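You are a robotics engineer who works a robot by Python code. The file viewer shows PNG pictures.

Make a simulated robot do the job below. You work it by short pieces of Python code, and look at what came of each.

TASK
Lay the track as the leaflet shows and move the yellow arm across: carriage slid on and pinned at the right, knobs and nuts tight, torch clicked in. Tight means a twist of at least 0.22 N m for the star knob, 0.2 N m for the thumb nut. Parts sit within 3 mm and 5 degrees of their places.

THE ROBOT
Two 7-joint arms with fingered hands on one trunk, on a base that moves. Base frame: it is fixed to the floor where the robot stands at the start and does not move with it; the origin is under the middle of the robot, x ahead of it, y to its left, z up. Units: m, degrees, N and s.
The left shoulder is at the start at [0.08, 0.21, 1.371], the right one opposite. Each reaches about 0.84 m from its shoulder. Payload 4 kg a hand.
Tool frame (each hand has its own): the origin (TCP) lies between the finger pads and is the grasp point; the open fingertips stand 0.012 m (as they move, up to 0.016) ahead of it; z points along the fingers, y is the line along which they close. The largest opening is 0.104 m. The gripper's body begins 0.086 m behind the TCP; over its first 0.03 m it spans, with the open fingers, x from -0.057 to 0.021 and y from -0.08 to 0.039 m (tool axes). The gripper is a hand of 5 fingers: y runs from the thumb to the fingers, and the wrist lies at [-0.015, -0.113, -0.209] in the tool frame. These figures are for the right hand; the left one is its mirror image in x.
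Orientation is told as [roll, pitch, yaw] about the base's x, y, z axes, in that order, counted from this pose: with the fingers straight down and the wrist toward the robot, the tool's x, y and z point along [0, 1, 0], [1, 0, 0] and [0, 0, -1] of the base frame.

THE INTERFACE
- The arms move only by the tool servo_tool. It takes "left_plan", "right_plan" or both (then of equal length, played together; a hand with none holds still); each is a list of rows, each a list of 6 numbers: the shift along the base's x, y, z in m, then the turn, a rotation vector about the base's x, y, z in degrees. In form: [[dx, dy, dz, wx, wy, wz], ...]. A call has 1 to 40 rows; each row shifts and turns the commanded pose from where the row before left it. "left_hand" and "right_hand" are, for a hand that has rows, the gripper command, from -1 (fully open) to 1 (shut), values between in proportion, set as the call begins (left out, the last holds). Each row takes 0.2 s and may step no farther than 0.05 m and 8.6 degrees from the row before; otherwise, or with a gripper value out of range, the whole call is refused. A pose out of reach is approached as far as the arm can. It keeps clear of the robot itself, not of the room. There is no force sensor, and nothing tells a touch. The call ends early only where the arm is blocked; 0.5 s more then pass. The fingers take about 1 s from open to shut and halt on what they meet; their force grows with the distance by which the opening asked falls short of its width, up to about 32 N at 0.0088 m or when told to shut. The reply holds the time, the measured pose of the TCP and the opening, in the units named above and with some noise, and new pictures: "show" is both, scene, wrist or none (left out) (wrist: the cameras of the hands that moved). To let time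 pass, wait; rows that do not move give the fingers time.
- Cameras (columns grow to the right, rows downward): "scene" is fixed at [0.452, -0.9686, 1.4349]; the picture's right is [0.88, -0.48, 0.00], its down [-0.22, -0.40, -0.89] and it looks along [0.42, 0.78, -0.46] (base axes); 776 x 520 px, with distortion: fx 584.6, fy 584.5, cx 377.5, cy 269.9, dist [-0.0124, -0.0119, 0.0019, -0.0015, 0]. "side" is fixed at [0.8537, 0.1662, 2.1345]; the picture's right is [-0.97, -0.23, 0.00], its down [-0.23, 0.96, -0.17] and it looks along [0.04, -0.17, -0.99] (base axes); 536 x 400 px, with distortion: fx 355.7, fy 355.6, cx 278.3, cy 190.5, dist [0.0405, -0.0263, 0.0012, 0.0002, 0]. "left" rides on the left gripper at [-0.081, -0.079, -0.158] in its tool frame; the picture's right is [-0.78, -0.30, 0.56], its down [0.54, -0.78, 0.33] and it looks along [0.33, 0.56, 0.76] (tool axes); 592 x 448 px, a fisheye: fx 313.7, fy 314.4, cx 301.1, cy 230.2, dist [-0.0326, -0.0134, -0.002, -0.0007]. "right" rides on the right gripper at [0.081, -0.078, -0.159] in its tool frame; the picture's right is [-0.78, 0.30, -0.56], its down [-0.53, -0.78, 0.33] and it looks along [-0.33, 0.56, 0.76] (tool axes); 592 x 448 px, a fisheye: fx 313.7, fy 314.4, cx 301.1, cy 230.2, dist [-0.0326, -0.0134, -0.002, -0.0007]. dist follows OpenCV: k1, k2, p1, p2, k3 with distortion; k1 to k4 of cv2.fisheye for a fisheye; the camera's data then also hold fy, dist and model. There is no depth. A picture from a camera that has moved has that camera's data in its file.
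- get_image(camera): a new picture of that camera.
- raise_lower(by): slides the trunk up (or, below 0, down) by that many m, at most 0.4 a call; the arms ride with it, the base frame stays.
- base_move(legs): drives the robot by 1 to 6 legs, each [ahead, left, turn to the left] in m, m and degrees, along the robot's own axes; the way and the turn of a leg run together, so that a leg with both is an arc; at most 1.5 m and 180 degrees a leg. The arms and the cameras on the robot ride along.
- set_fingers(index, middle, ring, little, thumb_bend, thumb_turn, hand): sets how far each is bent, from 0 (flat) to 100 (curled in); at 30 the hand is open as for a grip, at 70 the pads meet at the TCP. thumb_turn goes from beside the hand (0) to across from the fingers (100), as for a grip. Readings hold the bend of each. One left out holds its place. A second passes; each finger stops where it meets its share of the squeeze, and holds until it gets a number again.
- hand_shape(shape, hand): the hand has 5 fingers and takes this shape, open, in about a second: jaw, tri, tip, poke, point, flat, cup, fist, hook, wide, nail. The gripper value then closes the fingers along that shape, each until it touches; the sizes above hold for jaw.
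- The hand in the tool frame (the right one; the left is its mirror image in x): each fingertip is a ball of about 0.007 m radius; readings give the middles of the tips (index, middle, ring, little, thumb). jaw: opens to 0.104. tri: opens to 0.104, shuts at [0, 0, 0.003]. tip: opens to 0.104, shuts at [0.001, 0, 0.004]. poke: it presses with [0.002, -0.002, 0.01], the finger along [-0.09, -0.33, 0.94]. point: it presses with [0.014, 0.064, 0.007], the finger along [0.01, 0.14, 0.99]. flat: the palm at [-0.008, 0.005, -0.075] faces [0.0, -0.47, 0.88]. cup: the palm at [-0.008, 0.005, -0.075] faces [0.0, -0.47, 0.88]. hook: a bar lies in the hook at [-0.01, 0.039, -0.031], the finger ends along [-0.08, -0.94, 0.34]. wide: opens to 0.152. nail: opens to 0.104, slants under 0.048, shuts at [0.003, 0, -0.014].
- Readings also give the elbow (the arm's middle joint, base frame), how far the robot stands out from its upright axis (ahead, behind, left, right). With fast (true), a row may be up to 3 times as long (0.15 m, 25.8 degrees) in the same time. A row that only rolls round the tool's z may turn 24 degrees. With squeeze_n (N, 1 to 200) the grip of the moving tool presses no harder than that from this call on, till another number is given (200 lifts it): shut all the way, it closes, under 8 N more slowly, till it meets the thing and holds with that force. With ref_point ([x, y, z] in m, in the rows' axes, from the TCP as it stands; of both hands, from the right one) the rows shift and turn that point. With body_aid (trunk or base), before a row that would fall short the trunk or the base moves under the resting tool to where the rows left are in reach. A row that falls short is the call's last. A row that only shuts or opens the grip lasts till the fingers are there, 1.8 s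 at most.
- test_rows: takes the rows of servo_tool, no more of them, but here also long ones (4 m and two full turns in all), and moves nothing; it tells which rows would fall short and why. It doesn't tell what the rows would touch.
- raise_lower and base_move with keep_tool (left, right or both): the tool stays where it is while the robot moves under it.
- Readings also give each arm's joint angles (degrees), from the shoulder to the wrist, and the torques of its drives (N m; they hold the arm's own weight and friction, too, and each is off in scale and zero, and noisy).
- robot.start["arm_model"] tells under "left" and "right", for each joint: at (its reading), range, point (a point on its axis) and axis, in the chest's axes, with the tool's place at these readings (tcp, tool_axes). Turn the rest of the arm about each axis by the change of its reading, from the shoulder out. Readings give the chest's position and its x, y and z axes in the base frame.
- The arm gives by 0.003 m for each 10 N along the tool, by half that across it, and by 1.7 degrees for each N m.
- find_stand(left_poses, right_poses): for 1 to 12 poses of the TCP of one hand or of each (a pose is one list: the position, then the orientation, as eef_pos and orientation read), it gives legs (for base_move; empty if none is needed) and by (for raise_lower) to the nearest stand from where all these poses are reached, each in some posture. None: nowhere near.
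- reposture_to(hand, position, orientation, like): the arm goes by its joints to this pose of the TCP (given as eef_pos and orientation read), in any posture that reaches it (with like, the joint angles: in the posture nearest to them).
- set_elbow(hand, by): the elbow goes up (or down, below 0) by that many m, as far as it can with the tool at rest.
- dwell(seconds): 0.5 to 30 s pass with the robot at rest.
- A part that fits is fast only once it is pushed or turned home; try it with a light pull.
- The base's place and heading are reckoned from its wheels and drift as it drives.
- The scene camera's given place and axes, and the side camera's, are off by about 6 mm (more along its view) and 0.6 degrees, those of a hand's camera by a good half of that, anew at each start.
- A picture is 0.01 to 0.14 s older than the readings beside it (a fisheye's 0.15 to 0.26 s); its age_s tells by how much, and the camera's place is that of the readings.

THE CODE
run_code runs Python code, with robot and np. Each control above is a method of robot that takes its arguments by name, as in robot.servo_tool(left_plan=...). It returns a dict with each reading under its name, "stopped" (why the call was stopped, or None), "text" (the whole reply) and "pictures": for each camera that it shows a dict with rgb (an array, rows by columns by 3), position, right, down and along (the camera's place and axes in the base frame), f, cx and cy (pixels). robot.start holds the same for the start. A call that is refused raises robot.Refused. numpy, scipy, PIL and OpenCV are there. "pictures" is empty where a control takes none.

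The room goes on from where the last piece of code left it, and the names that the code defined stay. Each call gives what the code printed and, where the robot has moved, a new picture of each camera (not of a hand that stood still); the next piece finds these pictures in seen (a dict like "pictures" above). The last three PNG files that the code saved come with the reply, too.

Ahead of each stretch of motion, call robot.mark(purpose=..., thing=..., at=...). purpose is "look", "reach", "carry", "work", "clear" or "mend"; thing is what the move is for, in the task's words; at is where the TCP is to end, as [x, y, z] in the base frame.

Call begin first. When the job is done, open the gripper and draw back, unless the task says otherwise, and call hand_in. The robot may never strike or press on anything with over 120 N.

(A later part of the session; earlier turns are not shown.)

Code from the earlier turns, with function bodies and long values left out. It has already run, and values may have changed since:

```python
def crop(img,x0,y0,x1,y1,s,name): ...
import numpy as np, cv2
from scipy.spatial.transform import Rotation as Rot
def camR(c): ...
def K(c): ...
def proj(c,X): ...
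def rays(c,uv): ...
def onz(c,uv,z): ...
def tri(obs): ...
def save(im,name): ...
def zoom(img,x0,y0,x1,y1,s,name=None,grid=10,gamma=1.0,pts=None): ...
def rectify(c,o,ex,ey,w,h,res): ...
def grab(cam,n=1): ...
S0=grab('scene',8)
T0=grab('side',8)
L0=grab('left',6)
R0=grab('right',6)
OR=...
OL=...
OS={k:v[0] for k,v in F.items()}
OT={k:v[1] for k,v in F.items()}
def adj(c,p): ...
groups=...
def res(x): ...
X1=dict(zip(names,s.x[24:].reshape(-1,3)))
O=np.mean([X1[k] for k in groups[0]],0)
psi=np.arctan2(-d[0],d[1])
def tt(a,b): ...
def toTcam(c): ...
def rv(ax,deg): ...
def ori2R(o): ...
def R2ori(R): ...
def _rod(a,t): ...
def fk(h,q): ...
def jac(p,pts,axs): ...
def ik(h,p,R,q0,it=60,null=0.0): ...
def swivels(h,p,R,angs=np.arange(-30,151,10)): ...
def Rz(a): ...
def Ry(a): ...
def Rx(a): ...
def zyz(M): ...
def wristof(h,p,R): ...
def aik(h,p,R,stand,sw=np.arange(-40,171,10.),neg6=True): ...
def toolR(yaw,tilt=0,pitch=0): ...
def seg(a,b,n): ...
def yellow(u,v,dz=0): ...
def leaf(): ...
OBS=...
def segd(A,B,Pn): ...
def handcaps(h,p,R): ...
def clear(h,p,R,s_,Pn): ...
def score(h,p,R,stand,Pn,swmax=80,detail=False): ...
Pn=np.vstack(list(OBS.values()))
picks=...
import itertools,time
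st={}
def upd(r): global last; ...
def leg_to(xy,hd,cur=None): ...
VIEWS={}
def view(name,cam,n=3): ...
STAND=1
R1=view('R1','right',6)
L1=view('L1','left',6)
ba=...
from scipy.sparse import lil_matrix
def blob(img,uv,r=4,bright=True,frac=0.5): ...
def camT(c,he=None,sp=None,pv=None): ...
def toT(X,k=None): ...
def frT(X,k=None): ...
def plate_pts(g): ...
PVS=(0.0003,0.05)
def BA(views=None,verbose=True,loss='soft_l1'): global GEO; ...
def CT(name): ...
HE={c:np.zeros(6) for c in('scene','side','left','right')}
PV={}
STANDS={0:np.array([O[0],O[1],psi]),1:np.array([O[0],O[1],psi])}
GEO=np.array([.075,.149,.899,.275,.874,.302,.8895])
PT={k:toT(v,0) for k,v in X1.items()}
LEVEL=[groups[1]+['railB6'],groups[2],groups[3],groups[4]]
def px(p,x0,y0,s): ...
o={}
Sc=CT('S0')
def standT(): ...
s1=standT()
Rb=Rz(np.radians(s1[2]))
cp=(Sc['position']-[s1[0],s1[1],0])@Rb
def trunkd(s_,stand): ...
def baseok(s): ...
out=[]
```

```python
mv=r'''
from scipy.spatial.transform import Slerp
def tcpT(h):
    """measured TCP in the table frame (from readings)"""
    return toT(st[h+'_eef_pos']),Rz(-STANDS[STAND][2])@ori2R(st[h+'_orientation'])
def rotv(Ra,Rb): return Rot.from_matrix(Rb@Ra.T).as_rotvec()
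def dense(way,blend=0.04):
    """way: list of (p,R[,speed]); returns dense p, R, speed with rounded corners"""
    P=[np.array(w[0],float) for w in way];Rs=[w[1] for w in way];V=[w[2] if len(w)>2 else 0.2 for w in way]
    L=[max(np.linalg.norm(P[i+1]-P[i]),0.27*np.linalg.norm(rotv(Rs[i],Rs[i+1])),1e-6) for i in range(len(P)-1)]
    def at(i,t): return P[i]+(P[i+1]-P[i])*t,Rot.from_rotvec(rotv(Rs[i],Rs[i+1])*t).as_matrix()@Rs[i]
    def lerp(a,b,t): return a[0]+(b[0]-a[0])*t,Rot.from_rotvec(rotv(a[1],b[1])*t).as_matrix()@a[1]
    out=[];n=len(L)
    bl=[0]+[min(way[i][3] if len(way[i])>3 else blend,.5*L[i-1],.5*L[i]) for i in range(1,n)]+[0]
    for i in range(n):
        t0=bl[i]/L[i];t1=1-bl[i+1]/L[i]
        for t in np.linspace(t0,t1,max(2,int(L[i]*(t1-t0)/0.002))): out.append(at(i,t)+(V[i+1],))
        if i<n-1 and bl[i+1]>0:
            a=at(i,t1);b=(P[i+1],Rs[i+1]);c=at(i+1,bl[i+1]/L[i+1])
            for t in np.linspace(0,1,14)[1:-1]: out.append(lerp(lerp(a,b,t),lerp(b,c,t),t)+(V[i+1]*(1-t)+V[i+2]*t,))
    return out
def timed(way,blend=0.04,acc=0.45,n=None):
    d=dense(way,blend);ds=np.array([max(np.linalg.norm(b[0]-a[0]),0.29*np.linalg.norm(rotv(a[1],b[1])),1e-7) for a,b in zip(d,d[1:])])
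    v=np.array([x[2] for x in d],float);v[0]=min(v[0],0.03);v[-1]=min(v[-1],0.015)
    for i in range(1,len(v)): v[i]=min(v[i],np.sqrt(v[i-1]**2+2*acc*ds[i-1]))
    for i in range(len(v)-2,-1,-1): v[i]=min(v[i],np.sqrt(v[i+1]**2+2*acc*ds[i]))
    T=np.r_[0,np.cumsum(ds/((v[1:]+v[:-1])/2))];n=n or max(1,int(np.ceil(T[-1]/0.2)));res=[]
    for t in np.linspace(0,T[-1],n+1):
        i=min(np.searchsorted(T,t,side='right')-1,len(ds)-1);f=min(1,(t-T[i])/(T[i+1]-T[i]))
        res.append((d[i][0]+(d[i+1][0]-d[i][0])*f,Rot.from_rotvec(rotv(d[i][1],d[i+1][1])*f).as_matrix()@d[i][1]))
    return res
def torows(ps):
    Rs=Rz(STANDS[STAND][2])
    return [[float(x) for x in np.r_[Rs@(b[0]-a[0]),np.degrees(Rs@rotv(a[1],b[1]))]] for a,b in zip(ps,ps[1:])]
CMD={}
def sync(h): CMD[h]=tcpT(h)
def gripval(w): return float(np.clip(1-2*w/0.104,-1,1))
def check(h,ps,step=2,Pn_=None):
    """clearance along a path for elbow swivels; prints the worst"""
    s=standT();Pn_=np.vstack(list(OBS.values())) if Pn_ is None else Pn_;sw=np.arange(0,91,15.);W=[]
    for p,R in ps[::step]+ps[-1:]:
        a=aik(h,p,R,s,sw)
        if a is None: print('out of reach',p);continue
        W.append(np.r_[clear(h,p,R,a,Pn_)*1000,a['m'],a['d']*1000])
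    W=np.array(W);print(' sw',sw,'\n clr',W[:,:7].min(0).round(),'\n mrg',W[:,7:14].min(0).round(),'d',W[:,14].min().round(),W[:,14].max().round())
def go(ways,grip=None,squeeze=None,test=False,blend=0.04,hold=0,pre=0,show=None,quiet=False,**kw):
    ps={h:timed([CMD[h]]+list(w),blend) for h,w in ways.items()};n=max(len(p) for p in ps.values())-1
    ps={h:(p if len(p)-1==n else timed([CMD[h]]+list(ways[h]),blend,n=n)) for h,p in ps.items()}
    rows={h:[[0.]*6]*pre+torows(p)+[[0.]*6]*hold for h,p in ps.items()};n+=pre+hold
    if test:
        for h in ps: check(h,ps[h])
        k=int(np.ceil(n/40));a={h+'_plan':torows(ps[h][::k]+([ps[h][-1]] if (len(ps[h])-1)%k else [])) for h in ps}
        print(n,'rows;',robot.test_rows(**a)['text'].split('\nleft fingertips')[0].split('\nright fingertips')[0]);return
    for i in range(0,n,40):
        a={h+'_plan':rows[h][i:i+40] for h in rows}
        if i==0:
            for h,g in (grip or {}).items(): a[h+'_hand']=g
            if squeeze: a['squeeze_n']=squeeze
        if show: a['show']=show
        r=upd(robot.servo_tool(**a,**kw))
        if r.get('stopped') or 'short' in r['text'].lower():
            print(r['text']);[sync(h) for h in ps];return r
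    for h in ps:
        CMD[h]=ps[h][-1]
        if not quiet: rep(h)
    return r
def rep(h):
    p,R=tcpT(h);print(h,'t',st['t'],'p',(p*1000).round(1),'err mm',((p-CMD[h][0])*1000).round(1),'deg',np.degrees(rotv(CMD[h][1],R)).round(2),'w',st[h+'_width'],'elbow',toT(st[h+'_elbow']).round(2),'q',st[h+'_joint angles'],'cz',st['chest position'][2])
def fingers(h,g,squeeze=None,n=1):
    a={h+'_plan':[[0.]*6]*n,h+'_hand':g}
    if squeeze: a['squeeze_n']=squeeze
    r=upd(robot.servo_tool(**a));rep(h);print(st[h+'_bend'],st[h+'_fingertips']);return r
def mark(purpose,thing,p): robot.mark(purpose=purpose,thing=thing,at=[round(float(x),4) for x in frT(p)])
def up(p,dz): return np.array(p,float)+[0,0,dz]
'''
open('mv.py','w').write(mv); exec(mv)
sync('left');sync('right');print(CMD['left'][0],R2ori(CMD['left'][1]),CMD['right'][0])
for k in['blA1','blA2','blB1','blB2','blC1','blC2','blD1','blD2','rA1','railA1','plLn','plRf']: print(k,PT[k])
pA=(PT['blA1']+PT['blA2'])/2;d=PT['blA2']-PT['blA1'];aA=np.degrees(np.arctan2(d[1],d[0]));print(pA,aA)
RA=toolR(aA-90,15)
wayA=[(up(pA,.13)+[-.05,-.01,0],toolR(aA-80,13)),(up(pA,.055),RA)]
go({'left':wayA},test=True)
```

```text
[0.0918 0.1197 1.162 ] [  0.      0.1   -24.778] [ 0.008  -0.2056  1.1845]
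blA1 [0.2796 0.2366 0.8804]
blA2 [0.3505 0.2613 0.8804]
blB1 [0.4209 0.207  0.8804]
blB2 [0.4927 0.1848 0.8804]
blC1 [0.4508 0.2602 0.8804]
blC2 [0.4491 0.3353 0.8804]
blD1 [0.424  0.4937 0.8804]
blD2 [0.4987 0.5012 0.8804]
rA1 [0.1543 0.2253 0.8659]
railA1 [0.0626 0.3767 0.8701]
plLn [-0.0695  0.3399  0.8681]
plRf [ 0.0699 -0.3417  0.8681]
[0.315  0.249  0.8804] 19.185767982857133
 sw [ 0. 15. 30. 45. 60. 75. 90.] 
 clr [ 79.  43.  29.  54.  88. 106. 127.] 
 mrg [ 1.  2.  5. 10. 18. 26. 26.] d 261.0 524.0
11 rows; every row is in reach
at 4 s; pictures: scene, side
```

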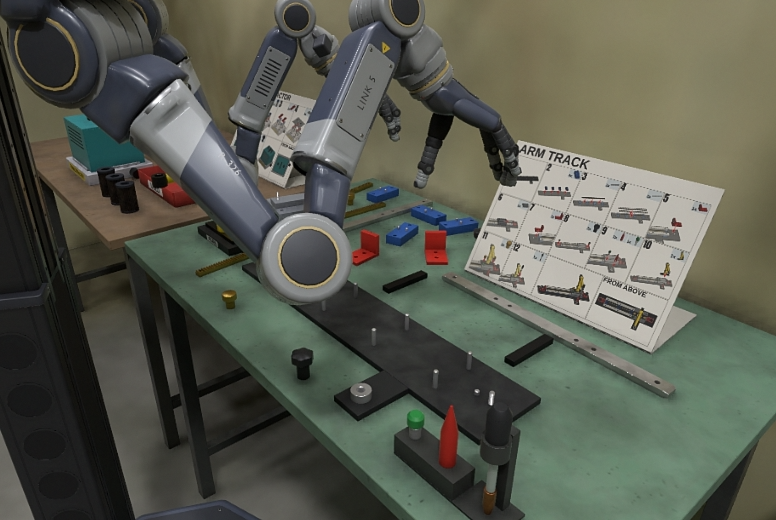

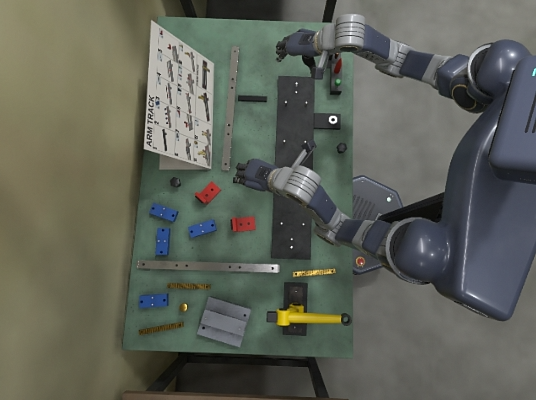

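```python
mark('reach','blue sleeper',up(pA,-.006))
r=upd(robot.hand_shape(shape='tri',hand='left'));print(st['left_bend'],st['left_fingertips'])
go({'left':wayA},grip={'left':gripval(.072)})
print(last['text'])
L2=view('L2','left')
zoom(L2['rgb'],150,100,592,448,3.4,'a.png',20,0.8,pts=proj(CT('L2'),list(PT.values())))
```

```text
[31.0, 30.0, 92.0, 92.0, 30.0, 97.0] [[-0.0099, 0.0578, 0.0028], [0.0089, 0.0593, 0.0043], [0.0259, -0.0081, -0.0504], [0.0371, -0.0085, -0.0557], [0.0003, -0.0583, 0.0023]]
left t 7.6 p [313.7 249.2 936.2] err mm [-1.4  0.2  0.8] deg [ 0.03 -0.09  0.04] w 0.0714 elbow [-0.06  0.31  1.12] q [25.9, 38.6, 5.8, 51.4, 31.4, -69.8, -88.0] cz 1.3717
t: 7.6
left_eef_pos: [1.1337, 0.1444, 0.9362]
left_orientation: [15.1, 0.0, -60.2]
left_width: 0.0714
left_shape: tri
left_bend: [42.0, 42.0, 95.0, 96.0, 43.0, 99.0]
left_fingertips: [[-0.009, 0.0435, 0.0043], [0.0087, 0.0432, 0.0053], [0.025, -0.0071, -0.0562], [0.0368, -0.0078, -0.0609], [0.0004, -0.0423, 0.0031]]
left_joint angles: [25.9, 38.6, 5.8, 51.4, 31.4, -69.8, -88.0]
left_joint torques: [0.61, 13.67, -0.31, 4.86, 0.64, 0.44, -0.03]
left_elbow: [0.7516, 0.1381, 1.1246]
right_eef_pos: [0.9159, -0.3582, 1.1843]
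right_orientation: [0.0, 0.1, -14.1]
right_width: 0.1033
right_shape: jaw
right_bend: [30.0, 30.0, 30.0, 30.0, 30.0, 97.0]
right_fingertips: [[0.0061, 0.0579, 0.0031], [-0.011, 0.0591, 0.0039], [-0.0278, 0.0594, 0.0001], [-0.043, 0.0576, -0.019], [-0.0003, -0.0591, 0.0018]]
right_joint angles: [26.3, 49.5, -41.8, 107.8, 22.8, -107.3, 29.4]
right_joint torques: [-0.62, 12.51, 2.43, 2.11, -0.5, 0.78, 0.02]
right_elbow: [0.6375, -0.4541, 1.1646]
left joints allow a turn about the tool's z of: [50.0, -170.0]
trunk travel left (down, up): [-0.746, 0.094]
robot x, y, heading: [0.459, -0.0776, -14.1]
stands out: [0.66, 0.27, 0.495, 0.386]
chest position: [0.4593, -0.0776, 1.3717]
chest axes: [[0.9694, -0.2453, -0.0028], [0.2453, 0.9694, -0.0003], [0.0028, -0.0004, 1.0]]
L2 cam in tool [-0.0794 -0.0775 -0.1589] [0.3316 0.5566 0.7617] [-0.7772 -0.2964  0.555 ]
at 8 s; pictures: scene, left, side, a.png
```

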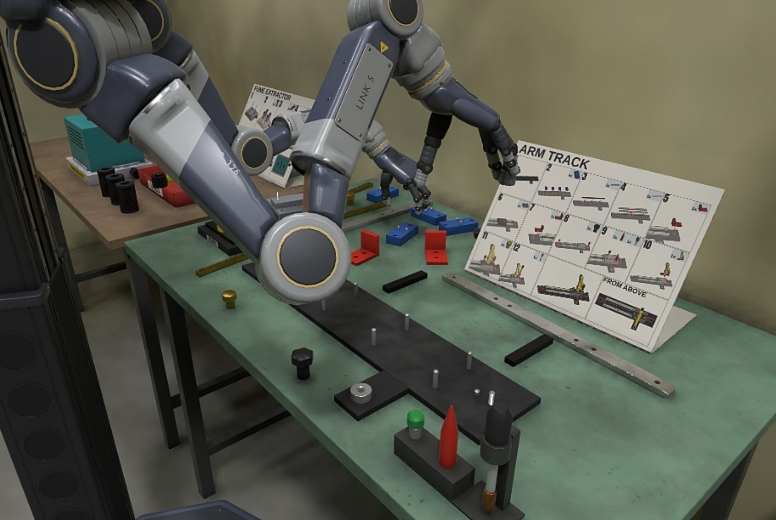

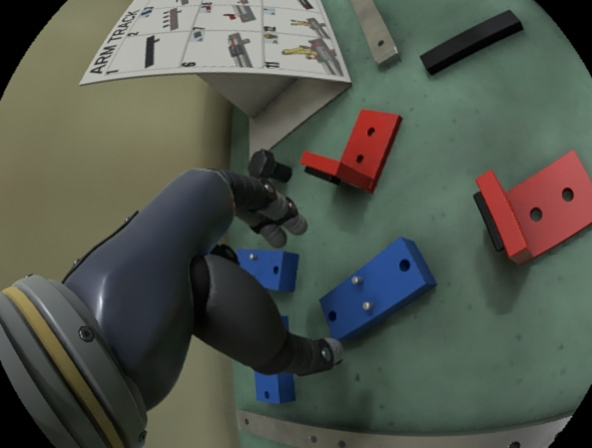

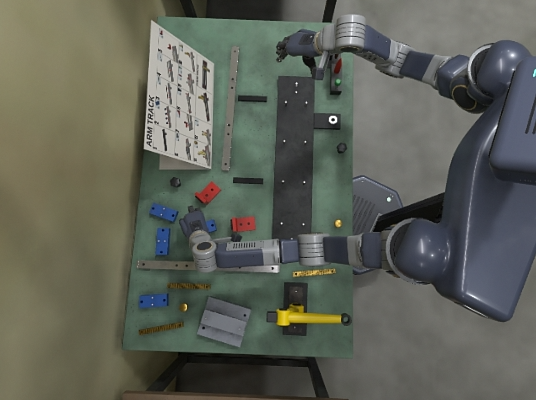

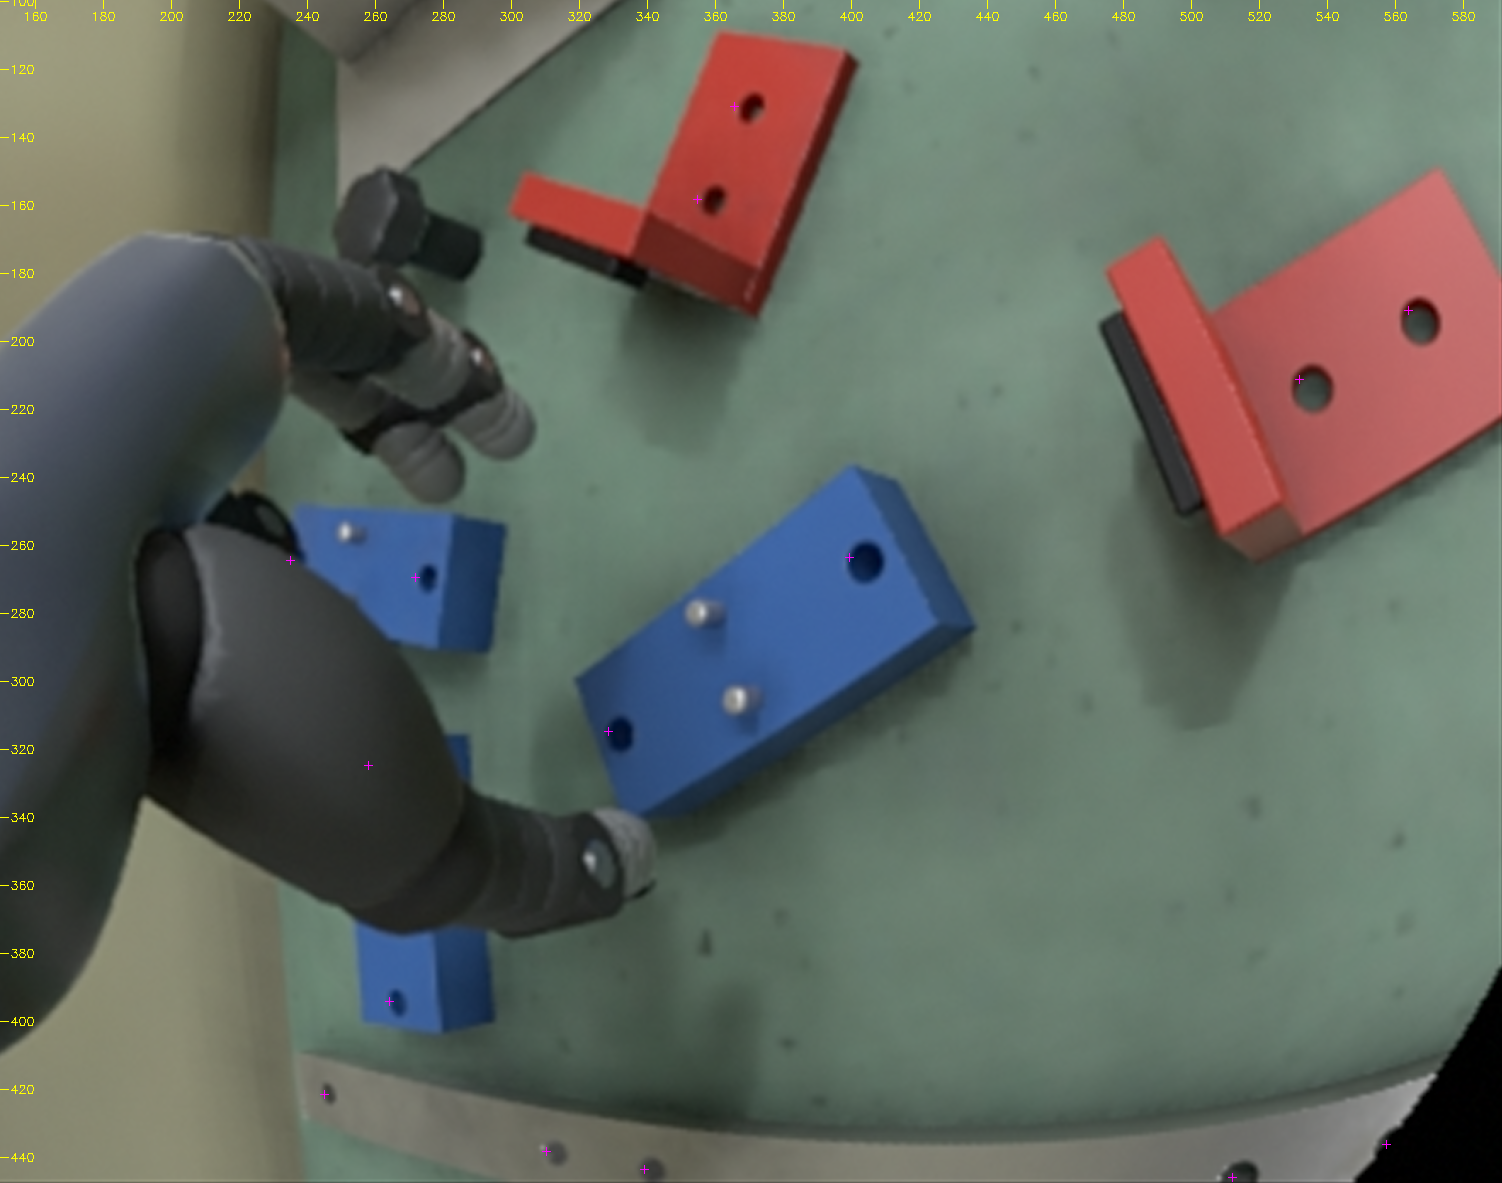

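```python
L2['obs']={k:px(p,150,100,3.4) for k,p in dict(blA1=(865,561),blA2=(620,734),blB1=(427,578),blC2=(397,1003),rB1=(752,107),rB2=(714,200),rA1=(1420,321),rA2=(1312,388),railA6=(328,1094),railA5=(555,1153),railA4=(652,1169)).items()}
L2['obs']['railB1']=blob(L2['rgb'],(380.5,43.5),4,False);print(L2['obs']['railB1'])
BA()
def tipover(name,h):
    c=CT(name);p,R=tcpT(h);th=np.linspace(0,2*np.pi,16,endpoint=False);P=[]
    for t in st[h+'_fingertips']:
        X=p+R@np.array(t);d=X-c['position'];d/=np.linalg.norm(d);a=np.cross(d,[0,0,1]);a/=np.linalg.norm(a);b=np.cross(d,a)
        P+=[X+.007*(np.cos(x)*a+np.sin(x)*b) for x in th]
    return proj(c,P)
zoom(L2['rgb'],250,190,370,380,7,'a.png',20,0.6,pts=tipover('L2','left'))
```

```text
[380.3965  42.7862]
rms 0.54 GEO [ 75.73 149.78 896.38 276.74 871.36 304.29 887.27] sd [0.26 0.36 2.43 0.67 2.48 0.76 2.46]
scene [ 1.4 -2.4 -6.6] [ 0.06  0.16 -0.25] sd [3.4 2.5 2.7] [0.07 0.15 0.1 ]
side [ 2.8  8.  -4.9] [ 0.06 -0.07  0.11] sd [3.5 3.3 2.8] [0.15 0.16 0.17]
left [-1.8  3.1  2.2] [-0.31  0.03 -0.14] sd [1.7 1.2 2. ] [0.11 0.1  0.12]
right [-0.6  2.4  2. ] [ 0.1   0.65 -0.31] sd [1.6 1.3 2.1] [0.11 0.09 0.13]
stand 0 [ 870.3 -154.3] 11.06 sd [1.4 1.3] 0.16
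stand 1 [ 869.5 -156. ] 10.66 sd [1.1 1.3] 0.16
L0 19 rms px 0.21 pv [ 0.12 -0.04  0.1 ] [-0.01 -0.04 -0.03] {}
R0 26 rms px 0.16 pv [-0.1   0.03  0.16] [-0.02 -0.02  0.04] {}
R1 19 rms px 0.16 pv [ 0.08 -0.06 -0.18] [ 0.02  0.01 -0.04] {}
L1 22 rms px 0.14 pv [-0.1   0.04 -0.21] [ 0.08  0.05 -0.07] {}
S0 49 rms px 0.14 pv [-0.   -0.01  0.01] [-0. -0. -0.] {}
T0 50 rms px 0.16 pv [-0.01  0.02  0.01] [-0. -0. -0.] {}
L2 12 rms px 0.13 pv [0.02 0.02 0.1 ] [-0.07  0.03  0.15] {}
at 8 s; pictures: a.png
```

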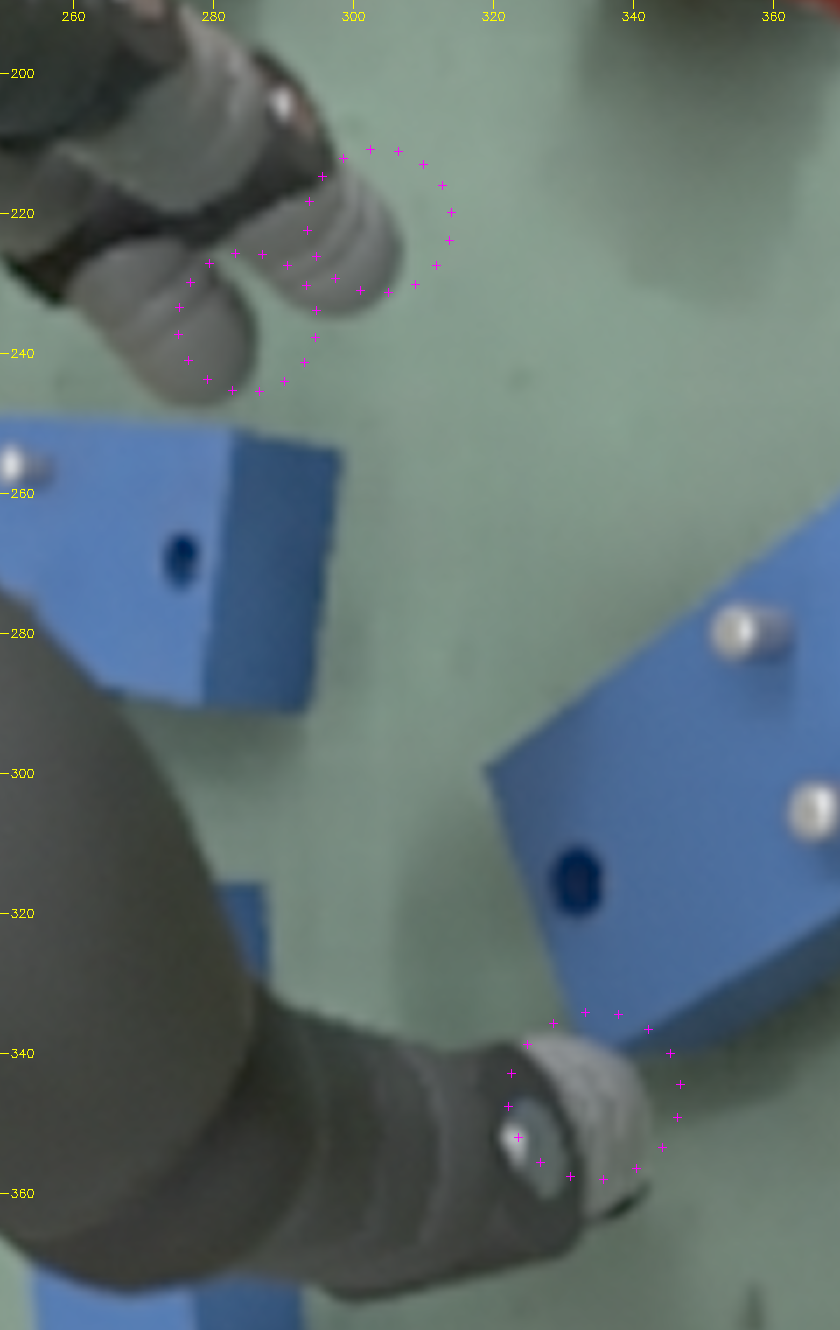

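```python
MNT={}
for h,s in(('left',-1),('right',1)):
    Ms=[ori2R(v['ori']).T@camR(v).T for v in VIEWS.values() if v['cam']==h]
    MNT[h]=(np.array([.081*s,-.0785,-.1585]),Rot.from_matrix(Ms).mean().as_matrix());print(MNT[h][1].T)
def camtool(c,he=None):
    h=c['cam'];he=HE[h] if he is None else he;p,Rc=MNT[h]
    o=dict(c);o['position']=p+Rc@he[:3];o['right'],o['down'],o['along']=(Rc@Rot.from_rotvec(he[3:]).as_matrix()).T;return o
def tcpC(c):
    """TCP in the table frame from a picture's given camera place"""
    p,Rm=MNT[c['cam']];U,_,Vt=np.linalg.svd(camR(c).T);R=U@Vt@Rm.T
    return toT(c['position']-R@p,c['stand']),Rz(-STANDS[c['stand']][2])@R
for k in('L1','L2'): p,R=tcpC(VIEWS[k]);print(k,p,R2ori(R))
print(CMD['left'][0],R2ori(CMD['left'][1]))
def ballpts(c,tips,r=.007):
    th=np.linspace(0,2*np.pi,16,endpoint=False);P=[]
    for X in np.array(tips):
        d=X-c['position'];d/=np.linalg.norm(d);a=np.cross(d,[0,0,1]);a/=np.linalg.norm(a);b=np.cross(d,a)
        P+=[X+r*(np.cos(x)*a+np.sin(x)*b) for x in th]
    return proj(c,P)
nomR=np.array([[0.006,0.059,0.003],[-0.011,0.059,0.004],[-0.028,0.06,0],[-0.043,0.057,-0.019],[0,-0.06,0.002]])
a=zoom(R1['rgb'],290,170,400,260,7,None,10,0.5,pts=ballpts(camtool(R1),nomR))
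b=zoom(R1['rgb'],230,330,340,420,7,None,10,0.5,pts=ballpts(camtool(R1),nomR))
c=zoom(L0['rgb'],220,170,330,260,7,None,10,0.5,pts=ballpts(camtool(L1),nomR*[-1,1,1]))
d=zoom(L0['rgb'],270,330,380,420,7,None,10,0.5,pts=ballpts(camtool(L1),nomR*[-1,1,1]))
save(np.vstack([np.hstack([a,b]),np.hstack([c,d])]),'a.png')
print(proj(camtool(R1),nomR),proj(camtool(L1),nomR*[-1,1,1]))
```

```text
[[-0.7767 -0.296   0.556 ]
 [ 0.5346 -0.7765  0.3335]
 [ 0.333   0.5563  0.7613]]
[[-0.7762  0.2958 -0.5567]
 [-0.5344 -0.7772  0.3322]
 [-0.3344  0.5554  0.7614]]
L1 [0.0949 0.1166 1.1633] [  0.0316   0.0168 -24.9105]
L2 [0.3167 0.2458 0.9368] [ 15.0214   0.0015 -70.9002]
[0.315  0.249  0.9354] [ 15.       0.     -70.8142]
[[311.1031 208.9575]
 [327.8917 222.5764]
 [348.2924 232.2071]
 [379.4993 237.9975]
 [259.8858 376.1318]] [[290.5602 206.0737]
 [273.5289 219.5973]
 [252.9372 229.1069]
 [221.6762 234.6581]
 [341.7244 373.5996]]
at 8 s; pictures: a.png
```

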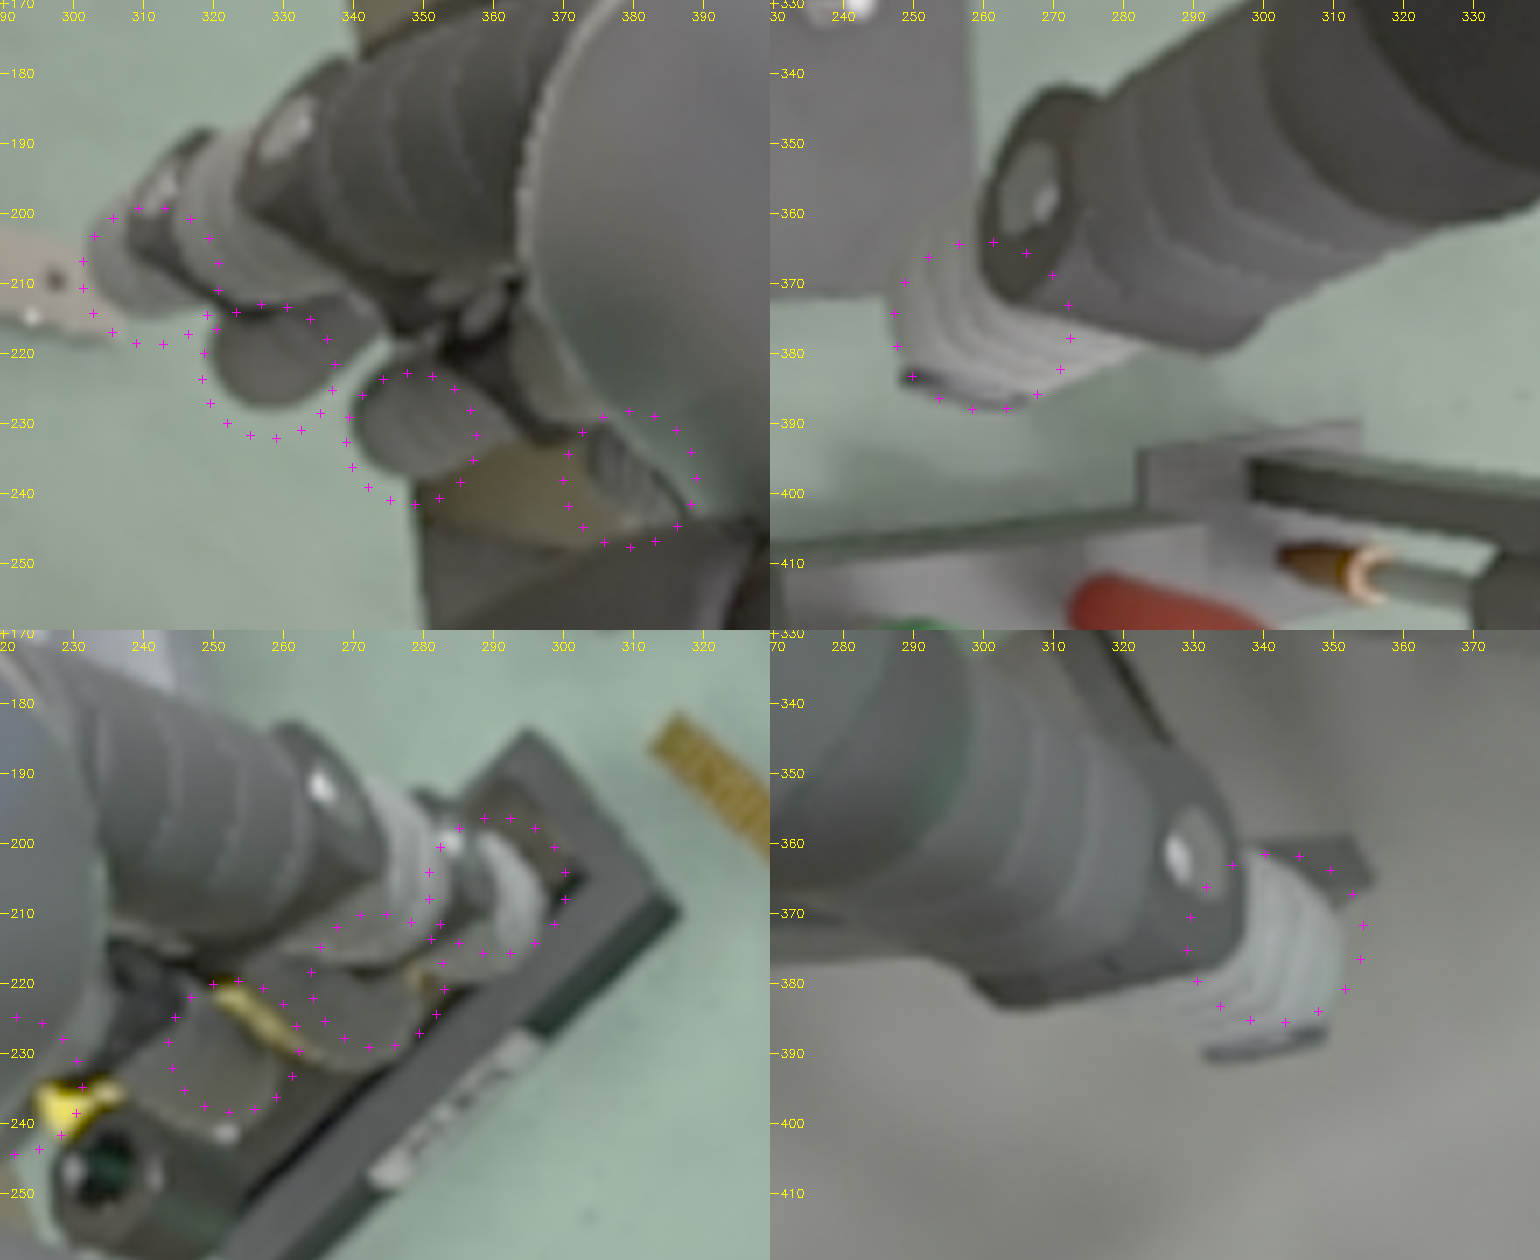

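```python
TIPS={'right':[(nomR[0],(311.2,205.9)),(nomR[1],(328,219)),(nomR[2],(348.6,229)),(np.array([0,-.0592,.002]),(259.5,375.5))],
'left':[(nomR[0]*[-1,1,1],(288.3,210.6)),(nomR[1]*[-1,1,1],(271,224)),(nomR[2]*[-1,1,1],(250.5,233.5)),(np.array([0,-.0592,.002]),(339,377.5)),
(np.array([-.009,.0432,.0043]),(297.6,225.6)),(np.array([.0087,.0432,.0053]),(277,238.3))]}
ba=ba.replace("""        for g in LEVEL:""","""        for j,c in enumerate(cams):
            if c in TIPS:
                cc=camtool(VIEWS['L0' if c=='left' else 'R0'],he[c]);add((proj(cc,[t[0] for t in TIPS[c]])-np.array([t[1] for t in TIPS[c]]))/1.8,list(range(i1+6*j,i1+6*j+6)))
        add([(x[0]-.076)/.0002,(x[1]-.15)/.0002],[0,1])
        for g in LEVEL:""")
open('ba.py','w').write(ba); exec(ba)
class CmdT:
    def __init__(s): s.b={}
    def __getitem__(s,h): p,R=s.b[h];return toT(p),Rz(-STANDS[STAND][2])@R
    def __setitem__(s,h,v): s.b[h]=(frT(v[0]),Rz(STANDS[STAND][2])@v[1])
old=CMD;CMD=CmdT();Ro=Rz(np.radians(10.578))
for h in old: CMD.b[h]=(Ro@old[h][0]+[.8711,-.1581,0],Ro@old[h][1])
BA()
for h in TIPS: print(h,(proj(camtool(VIEWS[h[0].upper()+'0']),[t[0] for t in TIPS[h]])-np.array([t[1] for t in TIPS[h]])).round(1).tolist())
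print(CMD['left'][0],tcpT('left')[0],tcpC(L2)[0])
for k in['blA1','blA2','blB1','blB2','blC1','blC2','blD1','blD2','rA1','railA1','plLn','plRf']: print(k,PT[k])
```

```text
rms 0.56 GEO [ 75.89 149.93 893.43 276.98 868.45 304.54 884.36] sd [0.15 0.16 0.94 0.37 1.   0.44 1.  ]
scene [ 3.1  0.9 -7.4] [ 0.06  0.2  -0.21] sd [2.2 1.4 1.5] [0.07 0.12 0.09]
side [ 1.6  6.1 -2.1] [ 0.08 -0.05  0.17] sd [3.4 3.2 1.5] [0.14 0.16 0.13]
left [-0.1  1.3  4.7] [-0.29  0.13 -0.07] sd [0.6 0.5 1. ] [0.08 0.09 0.09]
right [-0.2  3.6  5.2] [ 0.05  0.67 -0.26] sd [0.6 0.6 0.9] [0.1  0.08 0.09]
stand 0 [ 871.7 -157. ] 10.99 sd [0.9 0.9] 0.12
stand 1 [ 869.9 -158.2] 10.59 sd [0.6 0.6] 0.11
L0 19 rms px 0.21 pv [ 0.02 -0.02  0.1 ] [-0.   -0.04 -0.04] {}
R0 26 rms px 0.16 pv [-0.01  0.03  0.2 ] [-0.03 -0.03  0.04] {}
R1 19 rms px 0.16 pv [ 0.09 -0.08 -0.15] [ 0.02  0.01 -0.03] {}
L1 22 rms px 0.13 pv [-0.37  0.1  -0.26] [ 0.09  0.12 -0.04] {}
S0 49 rms px 0.14 pv [-0.   -0.02  0.01] [-0. -0. -0.] {}
T0 50 rms px 0.16 pv [-0.    0.01  0.  ] [-0. -0. -0.] {}
L2 12 rms px 0.14 pv [ 0.25 -0.03  0.09] [-0.09  0.    0.18] {}
right [[-0.5, 0.7], [-0.3, 1.4], [-0.2, 1.2], [-0.5, -0.3]]
left [[-0.8, -2.2], [-0.6, -2.0], [-0.8, -1.9], [-0.6, -0.3], [0.9, -1.5], [2.5, 0.0]]
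[0.3163 0.2488 0.9354] [0.3149 0.249  0.9362] [0.3163 0.2484 0.9368]
blA1 [0.2815 0.238  0.873 ]
blA2 [0.3533 0.2631 0.873 ]
blB1 [0.4236 0.2082 0.873 ]
blB2 [0.4962 0.186  0.873 ]
blC1 [0.454  0.2619 0.873 ]
blC2 [0.4526 0.3376 0.8731]
blD1 [0.4271 0.4971 0.8731]
blD2 [0.5022 0.5046 0.873 ]
rA1 [0.1552 0.2269 0.8584]
railA1 [0.063  0.3792 0.8627]
plLn [-0.07    0.3423  0.8608]
plRf [ 0.0704 -0.3441  0.8609]
at 8 s; pictures: none, as the robot has not moved
```

```python
ef=r'''
from scipy.ndimage import map_coordinates,gaussian_filter1d
def m_line(a,b,ns=None,n=None,trim=0.08):
    a=np.array(a,float);b=np.array(b,float);return ('L',a,b,ns,n,trim)
def m_box(x0,x1,y0,y1,z0,z1,bottom=True,vert=True,n=None):
    E=[];ex,ey,ez=np.eye(3)
    for z,nz in((z1,ez),(z0,-ez))[:2 if bottom else 1]:
        E+=[m_line([x0,y0,z],[x1,y0,z],[nz,-ey]),m_line([x0,y1,z],[x1,y1,z],[nz,ey]),m_line([x0,y0,z],[x0,y1,z],[nz,-ex]),m_line([x1,y0,z],[x1,y1,z],[nz,ex])]
    if vert:
        for x,nx in((x0,-ex),(x1,ex)):
            for y,ny in((y0,-ey),(y1,ey)): E.append(m_line([x,y,z0],[x,y,z1],[nx,ny],trim=.2))
    return E
def m_circ(x,y,z,r,side='all'): return [('C',np.array([x,y,z],float),r,side)]
def m_cyl(x,y,z0,z1,r,r1=None): return [('S',np.array([x,y,0.]),z0,z1,r,r if r1 is None else r1)]
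def pose2T(v): return np.array(v[:3],float),Rot.from_rotvec(v[3:6]).as_matrix()
def samples(E,cl,counts=None,step=0.003):
    """cl: camera position in the object frame"""
    X=[];T=[];V=[];ID=[];cn=[]
    for i,e in enumerate(E):
        if e[0]=='L':
            a,b,ns=e[1:4];L=np.linalg.norm(b-a);n=counts[i] if counts else (e[4] or int(np.clip(L/step,3,60)));tr=min(e[5],0.003/L)
            x=a+np.linspace(tr,1-tr,n)[:,None]*(b-a);t=np.tile((b-a)/L,(n,1));d=cl-x;d/=np.linalg.norm(d,axis=1)[:,None]
            if ns is None: v=np.ones(n,bool)
            else:
                dd=np.stack([d@q for q in ns],1);v=(dd.max(1)>0.02)&~((dd.min(1)<0)&(dd.max(1)<0.12))&~((dd.min(1)>0)&(dd.min(1)<0.10))
        elif e[0]=='C':
            n=counts[i] if counts else int(np.clip(6.28*e[2]/0.0016,14,40));th=np.linspace(0,2*np.pi,n,endpoint=False);rad=np.c_[np.cos(th),np.sin(th),0*th]
            x=e[1]+e[2]*rad;t=np.c_[-np.sin(th),np.cos(th),0*th];dd=((cl-x)*rad).sum(1)/(np.linalg.norm((cl-x)[:,:2],axis=1)+1e-9)
            v=np.ones(n,bool) if e[3]=='all' else (dd>0.1 if e[3]=='near' else dd<-0.1)
        else:
            c,z0,z1,r0,r1=e[1:];m=counts[i]//2 if counts else int(np.clip((z1-z0)/0.002,3,25));n=2*m
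            d=cl[:2]-c[:2];D=np.linalg.norm(d);a0=np.arctan2(d[1],d[0]);x=[];t=[]
            k=(r1-r0)/(z1-z0);da=np.arccos(np.clip((r0+k*(cl[2]-z0))/D,-1,1))
            for sg in(-1,1):
                rad=np.array([np.cos(a0+sg*da),np.sin(a0+sg*da),0])
                for z in np.linspace(z0,z1,m): x.append(c+(r0+k*(z-z0))*rad+[0,0,z]);t.append((k*rad+[0,0,1])/np.hypot(k,1))
            x=np.array(x);t=np.array(t);v=np.ones(n,bool)
        X.append(x);T.append(t);V.append(v);ID+=[i]*n;cn.append(n)
    return np.vstack(X),np.vstack(T),np.concatenate(V),np.array(ID),cn
def handmask(c):
    h=c['cam'];m=np.zeros(c['rgb'].shape[:2],np.uint8)
    if h not in('left','right'): return m
    f=(lambda p:(int(p[0]),int(p[1]))) if h=='left' else (lambda p:(int(600-p[0]),int(p[1]-4)))
    cv2.fillPoly(m,[np.array([f(p) for p in[(-20,280),(60,270),(150,192),(190,164),(228,168),(240,215),(240,255),(272,290),(290,335),(280,378),(250,372),(195,340),(150,412),(150,460),(-20,460)]])],1)
    if 'tips' in c:
        uv=proj(camtool(c),c['tips'])
        for i,(k,w,w2) in enumerate([((225,186),13,19),((228,205),12,16),((225,225),12,14),((215,240),11,12),((265,350),15,24)]):
            a=tuple(int(x) for x in uv[i]);b=f(k);mid=((a[0]+b[0])//2,(a[1]+b[1])//2-(5 if i<4 else -5))
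            cv2.line(m,a,mid,1,2*w);cv2.line(m,((2*a[0]+b[0])//3,(2*a[1]+b[1])//3-(4 if i<4 else -4)),b,1,2*w2)
    yy,xx=np.mgrid[:m.shape[0],:m.shape[1]];m[np.hypot(xx-c['cx'],yy-c['cy'])>322]=1
    return m
def occl(X,cl,boxes):
    o=np.zeros(len(X),bool);d=cl-X
    for b in boxes:
        lo=np.array(b[0::2])+3e-4;hi=np.array(b[1::2])-3e-4
        with np.errstate(divide='ignore',invalid='ignore'): t0=(lo-X)/d;t1=(hi-X)/d
        a=np.minimum(t0,t1).max(1);c=np.maximum(t0,t1).min(1);o|=(a<c)&(c>1e-4)&(a<1)
    return o
def findedges(c,uv,nrm,rng,thr=5):
    img=np.sqrt(np.clip(np.asarray(c['rgb'],np.float32),0,255)/255)*255 if c.get('dark') else np.asarray(c['rgb'],np.float32)
    s=np.arange(-rng-1.5,rng+1.51,0.25);tg=np.c_[-nrm[:,1],nrm[:,0]];pr=0
    for o in(-.7,0,.7):
        P=uv[:,None]+s[None,:,None]*nrm[:,None]+o*tg[:,None]
        pr=pr+np.stack([map_coordinates(img[...,k],[P[...,1],P[...,0]],order=1,mode='nearest') for k in range(3)],2)/3
    g=np.linalg.norm(gaussian_filter1d(pr,2.2,axis=1,order=1,mode='nearest'),axis=2)*4
    pk=(g[:,1:-1]>g[:,:-2])&(g[:,1:-1]>=g[:,2:])&(np.abs(s[1:-1])<=rng)&(g[:,1:-1]>thr)
    sc=np.where(pk,np.sqrt(g[:,1:-1])*np.exp(-.5*(s[1:-1]/(0.7*rng))**2),0);i=sc.argmax(1)+1;ok=sc.max(1)>0;k=np.arange(len(uv))
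    a,b,cc=g[k,i-1],g[k,i],g[k,i+1];off=s[i]+0.25*0.5*(a-cc)/np.minimum(a-2*b+cc,-1e-6)
    return off,ok,b
def efit(model,x0,cams,sig,rngs=(6,4,2.5,1.5,1.5),thr=5,verbose=True,draw=None,masks=None,s=5,gamma=0.7,pad=14,prior=None):
    """model(x)->(p,R,edges,boxes[,other occluders]); sig: prior sd per parameter (0 = fixed)"""
    x0=np.array(x0,float);x=x0.copy();sig=np.array(sig,float);fr=np.where(sig>0)[0];masks=masks or [handmask(c) for c in cams]
    for rng in rngs:
        D=[];mo=model(x);p,R,E,B=mo[:4]
        for c,mk in zip(cams,masks):
            cl=R.T@(c['position']-p);X,T,V,ID,cn=samples(E,cl);V=V&~occl(X,cl,B);Xw=p+X@R.T
            for (p2,R2,B2) in (mo[4] if len(mo)>4 else []): V&=~occl((Xw-p2)@R2,R2.T@(c['position']-p2),B2)
            uv=proj(c,Xw);t=proj(c,p+(X+T*1e-4)@R.T)-uv;t/=np.linalg.norm(t,axis=1)[:,None]+1e-12;n=np.c_[t[:,1],-t[:,0]]
            H,W=mk.shape;V&=(uv[:,0]>3)&(uv[:,0]<W-4)&(uv[:,1]>3)&(uv[:,1]<H-4)
            V[V]&=mk[uv[V,1].round().astype(int),uv[V,0].round().astype(int)]==0
            off,ok,g=findedges(c,uv,n,rng,thr);D.append((c,cn,V&ok,uv+off[:,None]*n,n,V,ID,np.minimum(1,np.sqrt(g/(3*thr)))))
        def res(x):
            p,R,E=model(x)[:3];r=[]
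            for c,cn,ok,m,n,V,ID,wt in D:
                X=samples(E,R.T@(c['position']-p),cn)[0][ok];r.append(((proj(c,p+X@R.T)-m[ok])*n[ok]).sum(1))
            return np.concatenate(r)
        wt=np.concatenate([d[7][d[2]] for d in D]);sc=max(0.3,rng/5)
        for it in range(4):
            r=res(x);J=np.stack([(res(x+np.eye(len(x))[k]*1e-6)-r)/1e-6 for k in fr],1);w=wt**2/(1+(r/sc)**2)/0.6**2
            H=J.T@(J*w[:,None])+np.diag(1/sig[fr]**2);x[fr]-=np.linalg.solve(H,J.T@(w*r)+(x-x0)[fr]/sig[fr]**2)
    r=res(x);sd=np.zeros(len(x));sd[fr]=np.sqrt(np.diag(np.linalg.inv(H)))
    if verbose: print('n',len(r),'of',sum(d[5].sum() for d in D),'mad',np.median(np.abs(r)).round(2),'inl',(np.abs(r)<.6).mean().round(2))
    if draw:
        p,R,E=model(x)[:3];ims=[]
        for c,cn,ok,m,n,V,ID,_ in D:
            uv=proj(c,p+samples(E,R.T@(c['position']-p),cn)[0]@R.T)
            if not V.any(): continue
            x0_,y0=np.maximum(uv[V].min(0)-pad,0).astype(int);x1,y1=np.minimum(uv[V].max(0)+pad,c['rgb'].shape[1::-1]).astype(int);ss=min(s,1400/len(D)/(x1-x0_),1000/(y1-y0))
            im=zoom(c['rgb'],x0_,y0,x1,y1,ss,None,20,gamma);e=np.abs(((uv-m)*n).sum(1))
            for q,o,ee in zip(uv[V],ok[V],e[V]): cv2.circle(im,(int(round(((q[0]-x0_+.5)*ss-.5)*8)),int(round(((q[1]-y0+.5)*ss-.5)*8))),10,(0,255,0) if o and ee<.6 else (255,0,255),-1,cv2.LINE_AA,3)
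            ims.append(im)
        Hh=max(i.shape[0] for i in ims);save(np.hstack([np.pad(i,((0,Hh-i.shape[0]),(0,4),(0,0))) for i in ims]),draw)
    return x,sd
def poseR(x): return Rz(x[5])@Ry(x[4])@Rx(x[3])
def showpose(x,sd=None,nd=0): print('pos',(x[:3]*1000).round(2),'rpy',np.degrees(x[3:6]).round(2),'dims',(x[6:]*1000).round(2),*(('sd',(sd[:3]*1000).round(2),np.degrees(sd[3:6]).round(2)) if sd is not None else ()))
'''
open('ef.py','w').write(ef); exec(ef)
def view(name,cam,n=3):
    c=grab(cam,n); c['cam']=cam; c['stand']=STAND
    if cam in('left','right'):
        c['tcp']=np.array(st[cam+'_eef_pos']);c['ori']=np.array(st[cam+'_orientation']);c['tips']=np.array(st[cam+'_fingertips']);c['cmd']=CMD.b[cam]
    VIEWS[name]=c; return c
L2['tips']=np.array(st['left_fingertips'])
def m_sleeper(x):  # origin: middle of the top face; x along the length
    L,W,H,g,r,ps,ph,pr=x[6:14]
    E=m_box(-L/2,L/2,-W/2,W/2,-H,0)+m_circ(g/2,0,0,r)+m_circ(-g/2,0,0,r)
    for y in(-ps/2,ps/2): E+=m_cyl(0,y,.001,ph-.002,pr)+m_circ(0,y,ph,pr*.85,'far')
    return x[:3],poseR(x),E,[(-L/2,L/2,-W/2,W/2,-H,0)]
pA=(PT['blA1']+PT['blA2'])/2;d=PT['blA2']-PT['blA1'];aA=np.arctan2(d[1],d[0])
x,sd=efit(m_sleeper,np.r_[pA,0,0,aA,.098,.044,.02,.076,.004,.022,.007,.003],[CT('L2'),CT('S0')],[.002,.002,.0003,0,0,.03,.004,.004,.003,0,.001,.002,.003,.001],draw='a.png',s=7);showpose(x,sd)
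xA=x
```

```text
n 407 of 410 mad 0.11 inl 0.96
pos [317.82 250.63 872.46] rpy [ 0.    0.   19.22] dims [91.98 39.77 21.5  76.    4.24 22.12  8.22  2.53] sd [0.12 0.06 0.14] [0.  0.  0.1]
at 8 s; pictures: a.png
```

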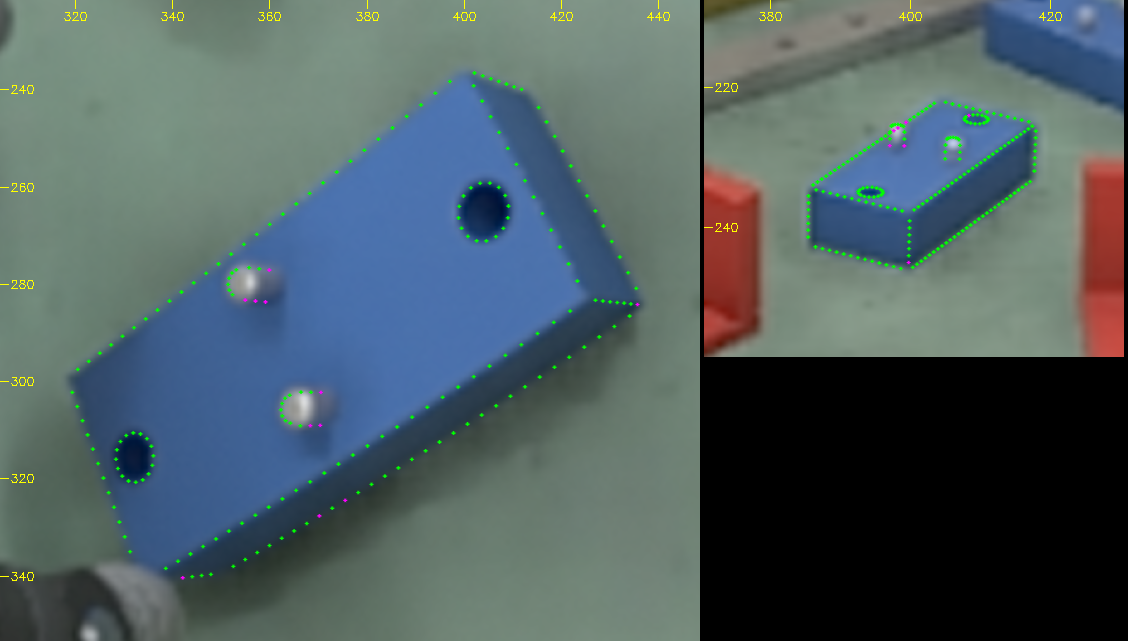

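```python
SLD=np.array([.092,.040,.0218,.076,.0042,.022,.008,.0026]);ZT=.851
def aim(name,p,R):
    """commanded pose that brings the camera-derived TCP to p,R"""
    c=VIEWS[name];pc,Rc=tcpC(c);p0,R0=toT(c['cmd'][0],c['stand']),Rz(-STANDS[c['stand']][2])@c['cmd'][1]
    return np.array(p)-(pc-p0),R
L2['cmd']=CMD.b['left']
Rg=toolR(np.degrees(xA[5])-90,15);pg=np.r_[xA[:2],ZT+.017]-Rg[:,2]*[1,1,0]*.004
pg,Rg=aim('L2',pg,Rg);print(pg)
go({'left':[(up(pg,.03),Rg,.12),(pg,Rg,.06)]},grip={'left':gripval(.06)})
fingers('left',1,15)
L3=view('L3','left')
x,sd=efit(m_sleeper,np.r_[xA[:6],SLD],[CT('L3')],[.003]*3+[.05]*3+[0]*8,draw='a.png',s=6);showpose(x,sd)
```

```text
[0.3168 0.2507 0.8666]
left t 9.1 p [319.8 246.9 881.6] err mm [ 3.  -3.8 15. ] deg [ 1.08 -0.36  0.38] w 0.0579 elbow [-0.05  0.31  1.13] q [25.9, 40.4, 6.0, 37.9, 32.9, -59.4, -94.5] cz 1.3711
left t 12.9 p [316.  251.4 867.3] err mm [-0.8  0.7  0.7] deg [ 0.03 -0.09 -0.11] w 0.0 elbow [-0.05  0.32  1.13] q [26.5, 40.0, 6.9, 36.1, 34.6, -58.8, -97.5] cz 1.371
[71.0, 71.0, 96.0, 97.0, 70.0, 100.0] [[-0.0083, 0.0018, 0.0042], [0.0094, 0.001, 0.0037], [0.0247, -0.0066, -0.0555], [0.0369, -0.0079, -0.0635], [-0.0001, -0.0055, 0.0021]]
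n 15 of 98 mad 0.14 inl 0.87
pos [317.78 252.04 872.88] rpy [ 3.34 -0.84 16.31] dims [92.  40.  21.8 76.   4.2 22.   8.   2.6] sd [0.97 0.35 1.43] [0.91 2.6  1.36]
at 13 s; pictures: scene, left, side, a.png
```

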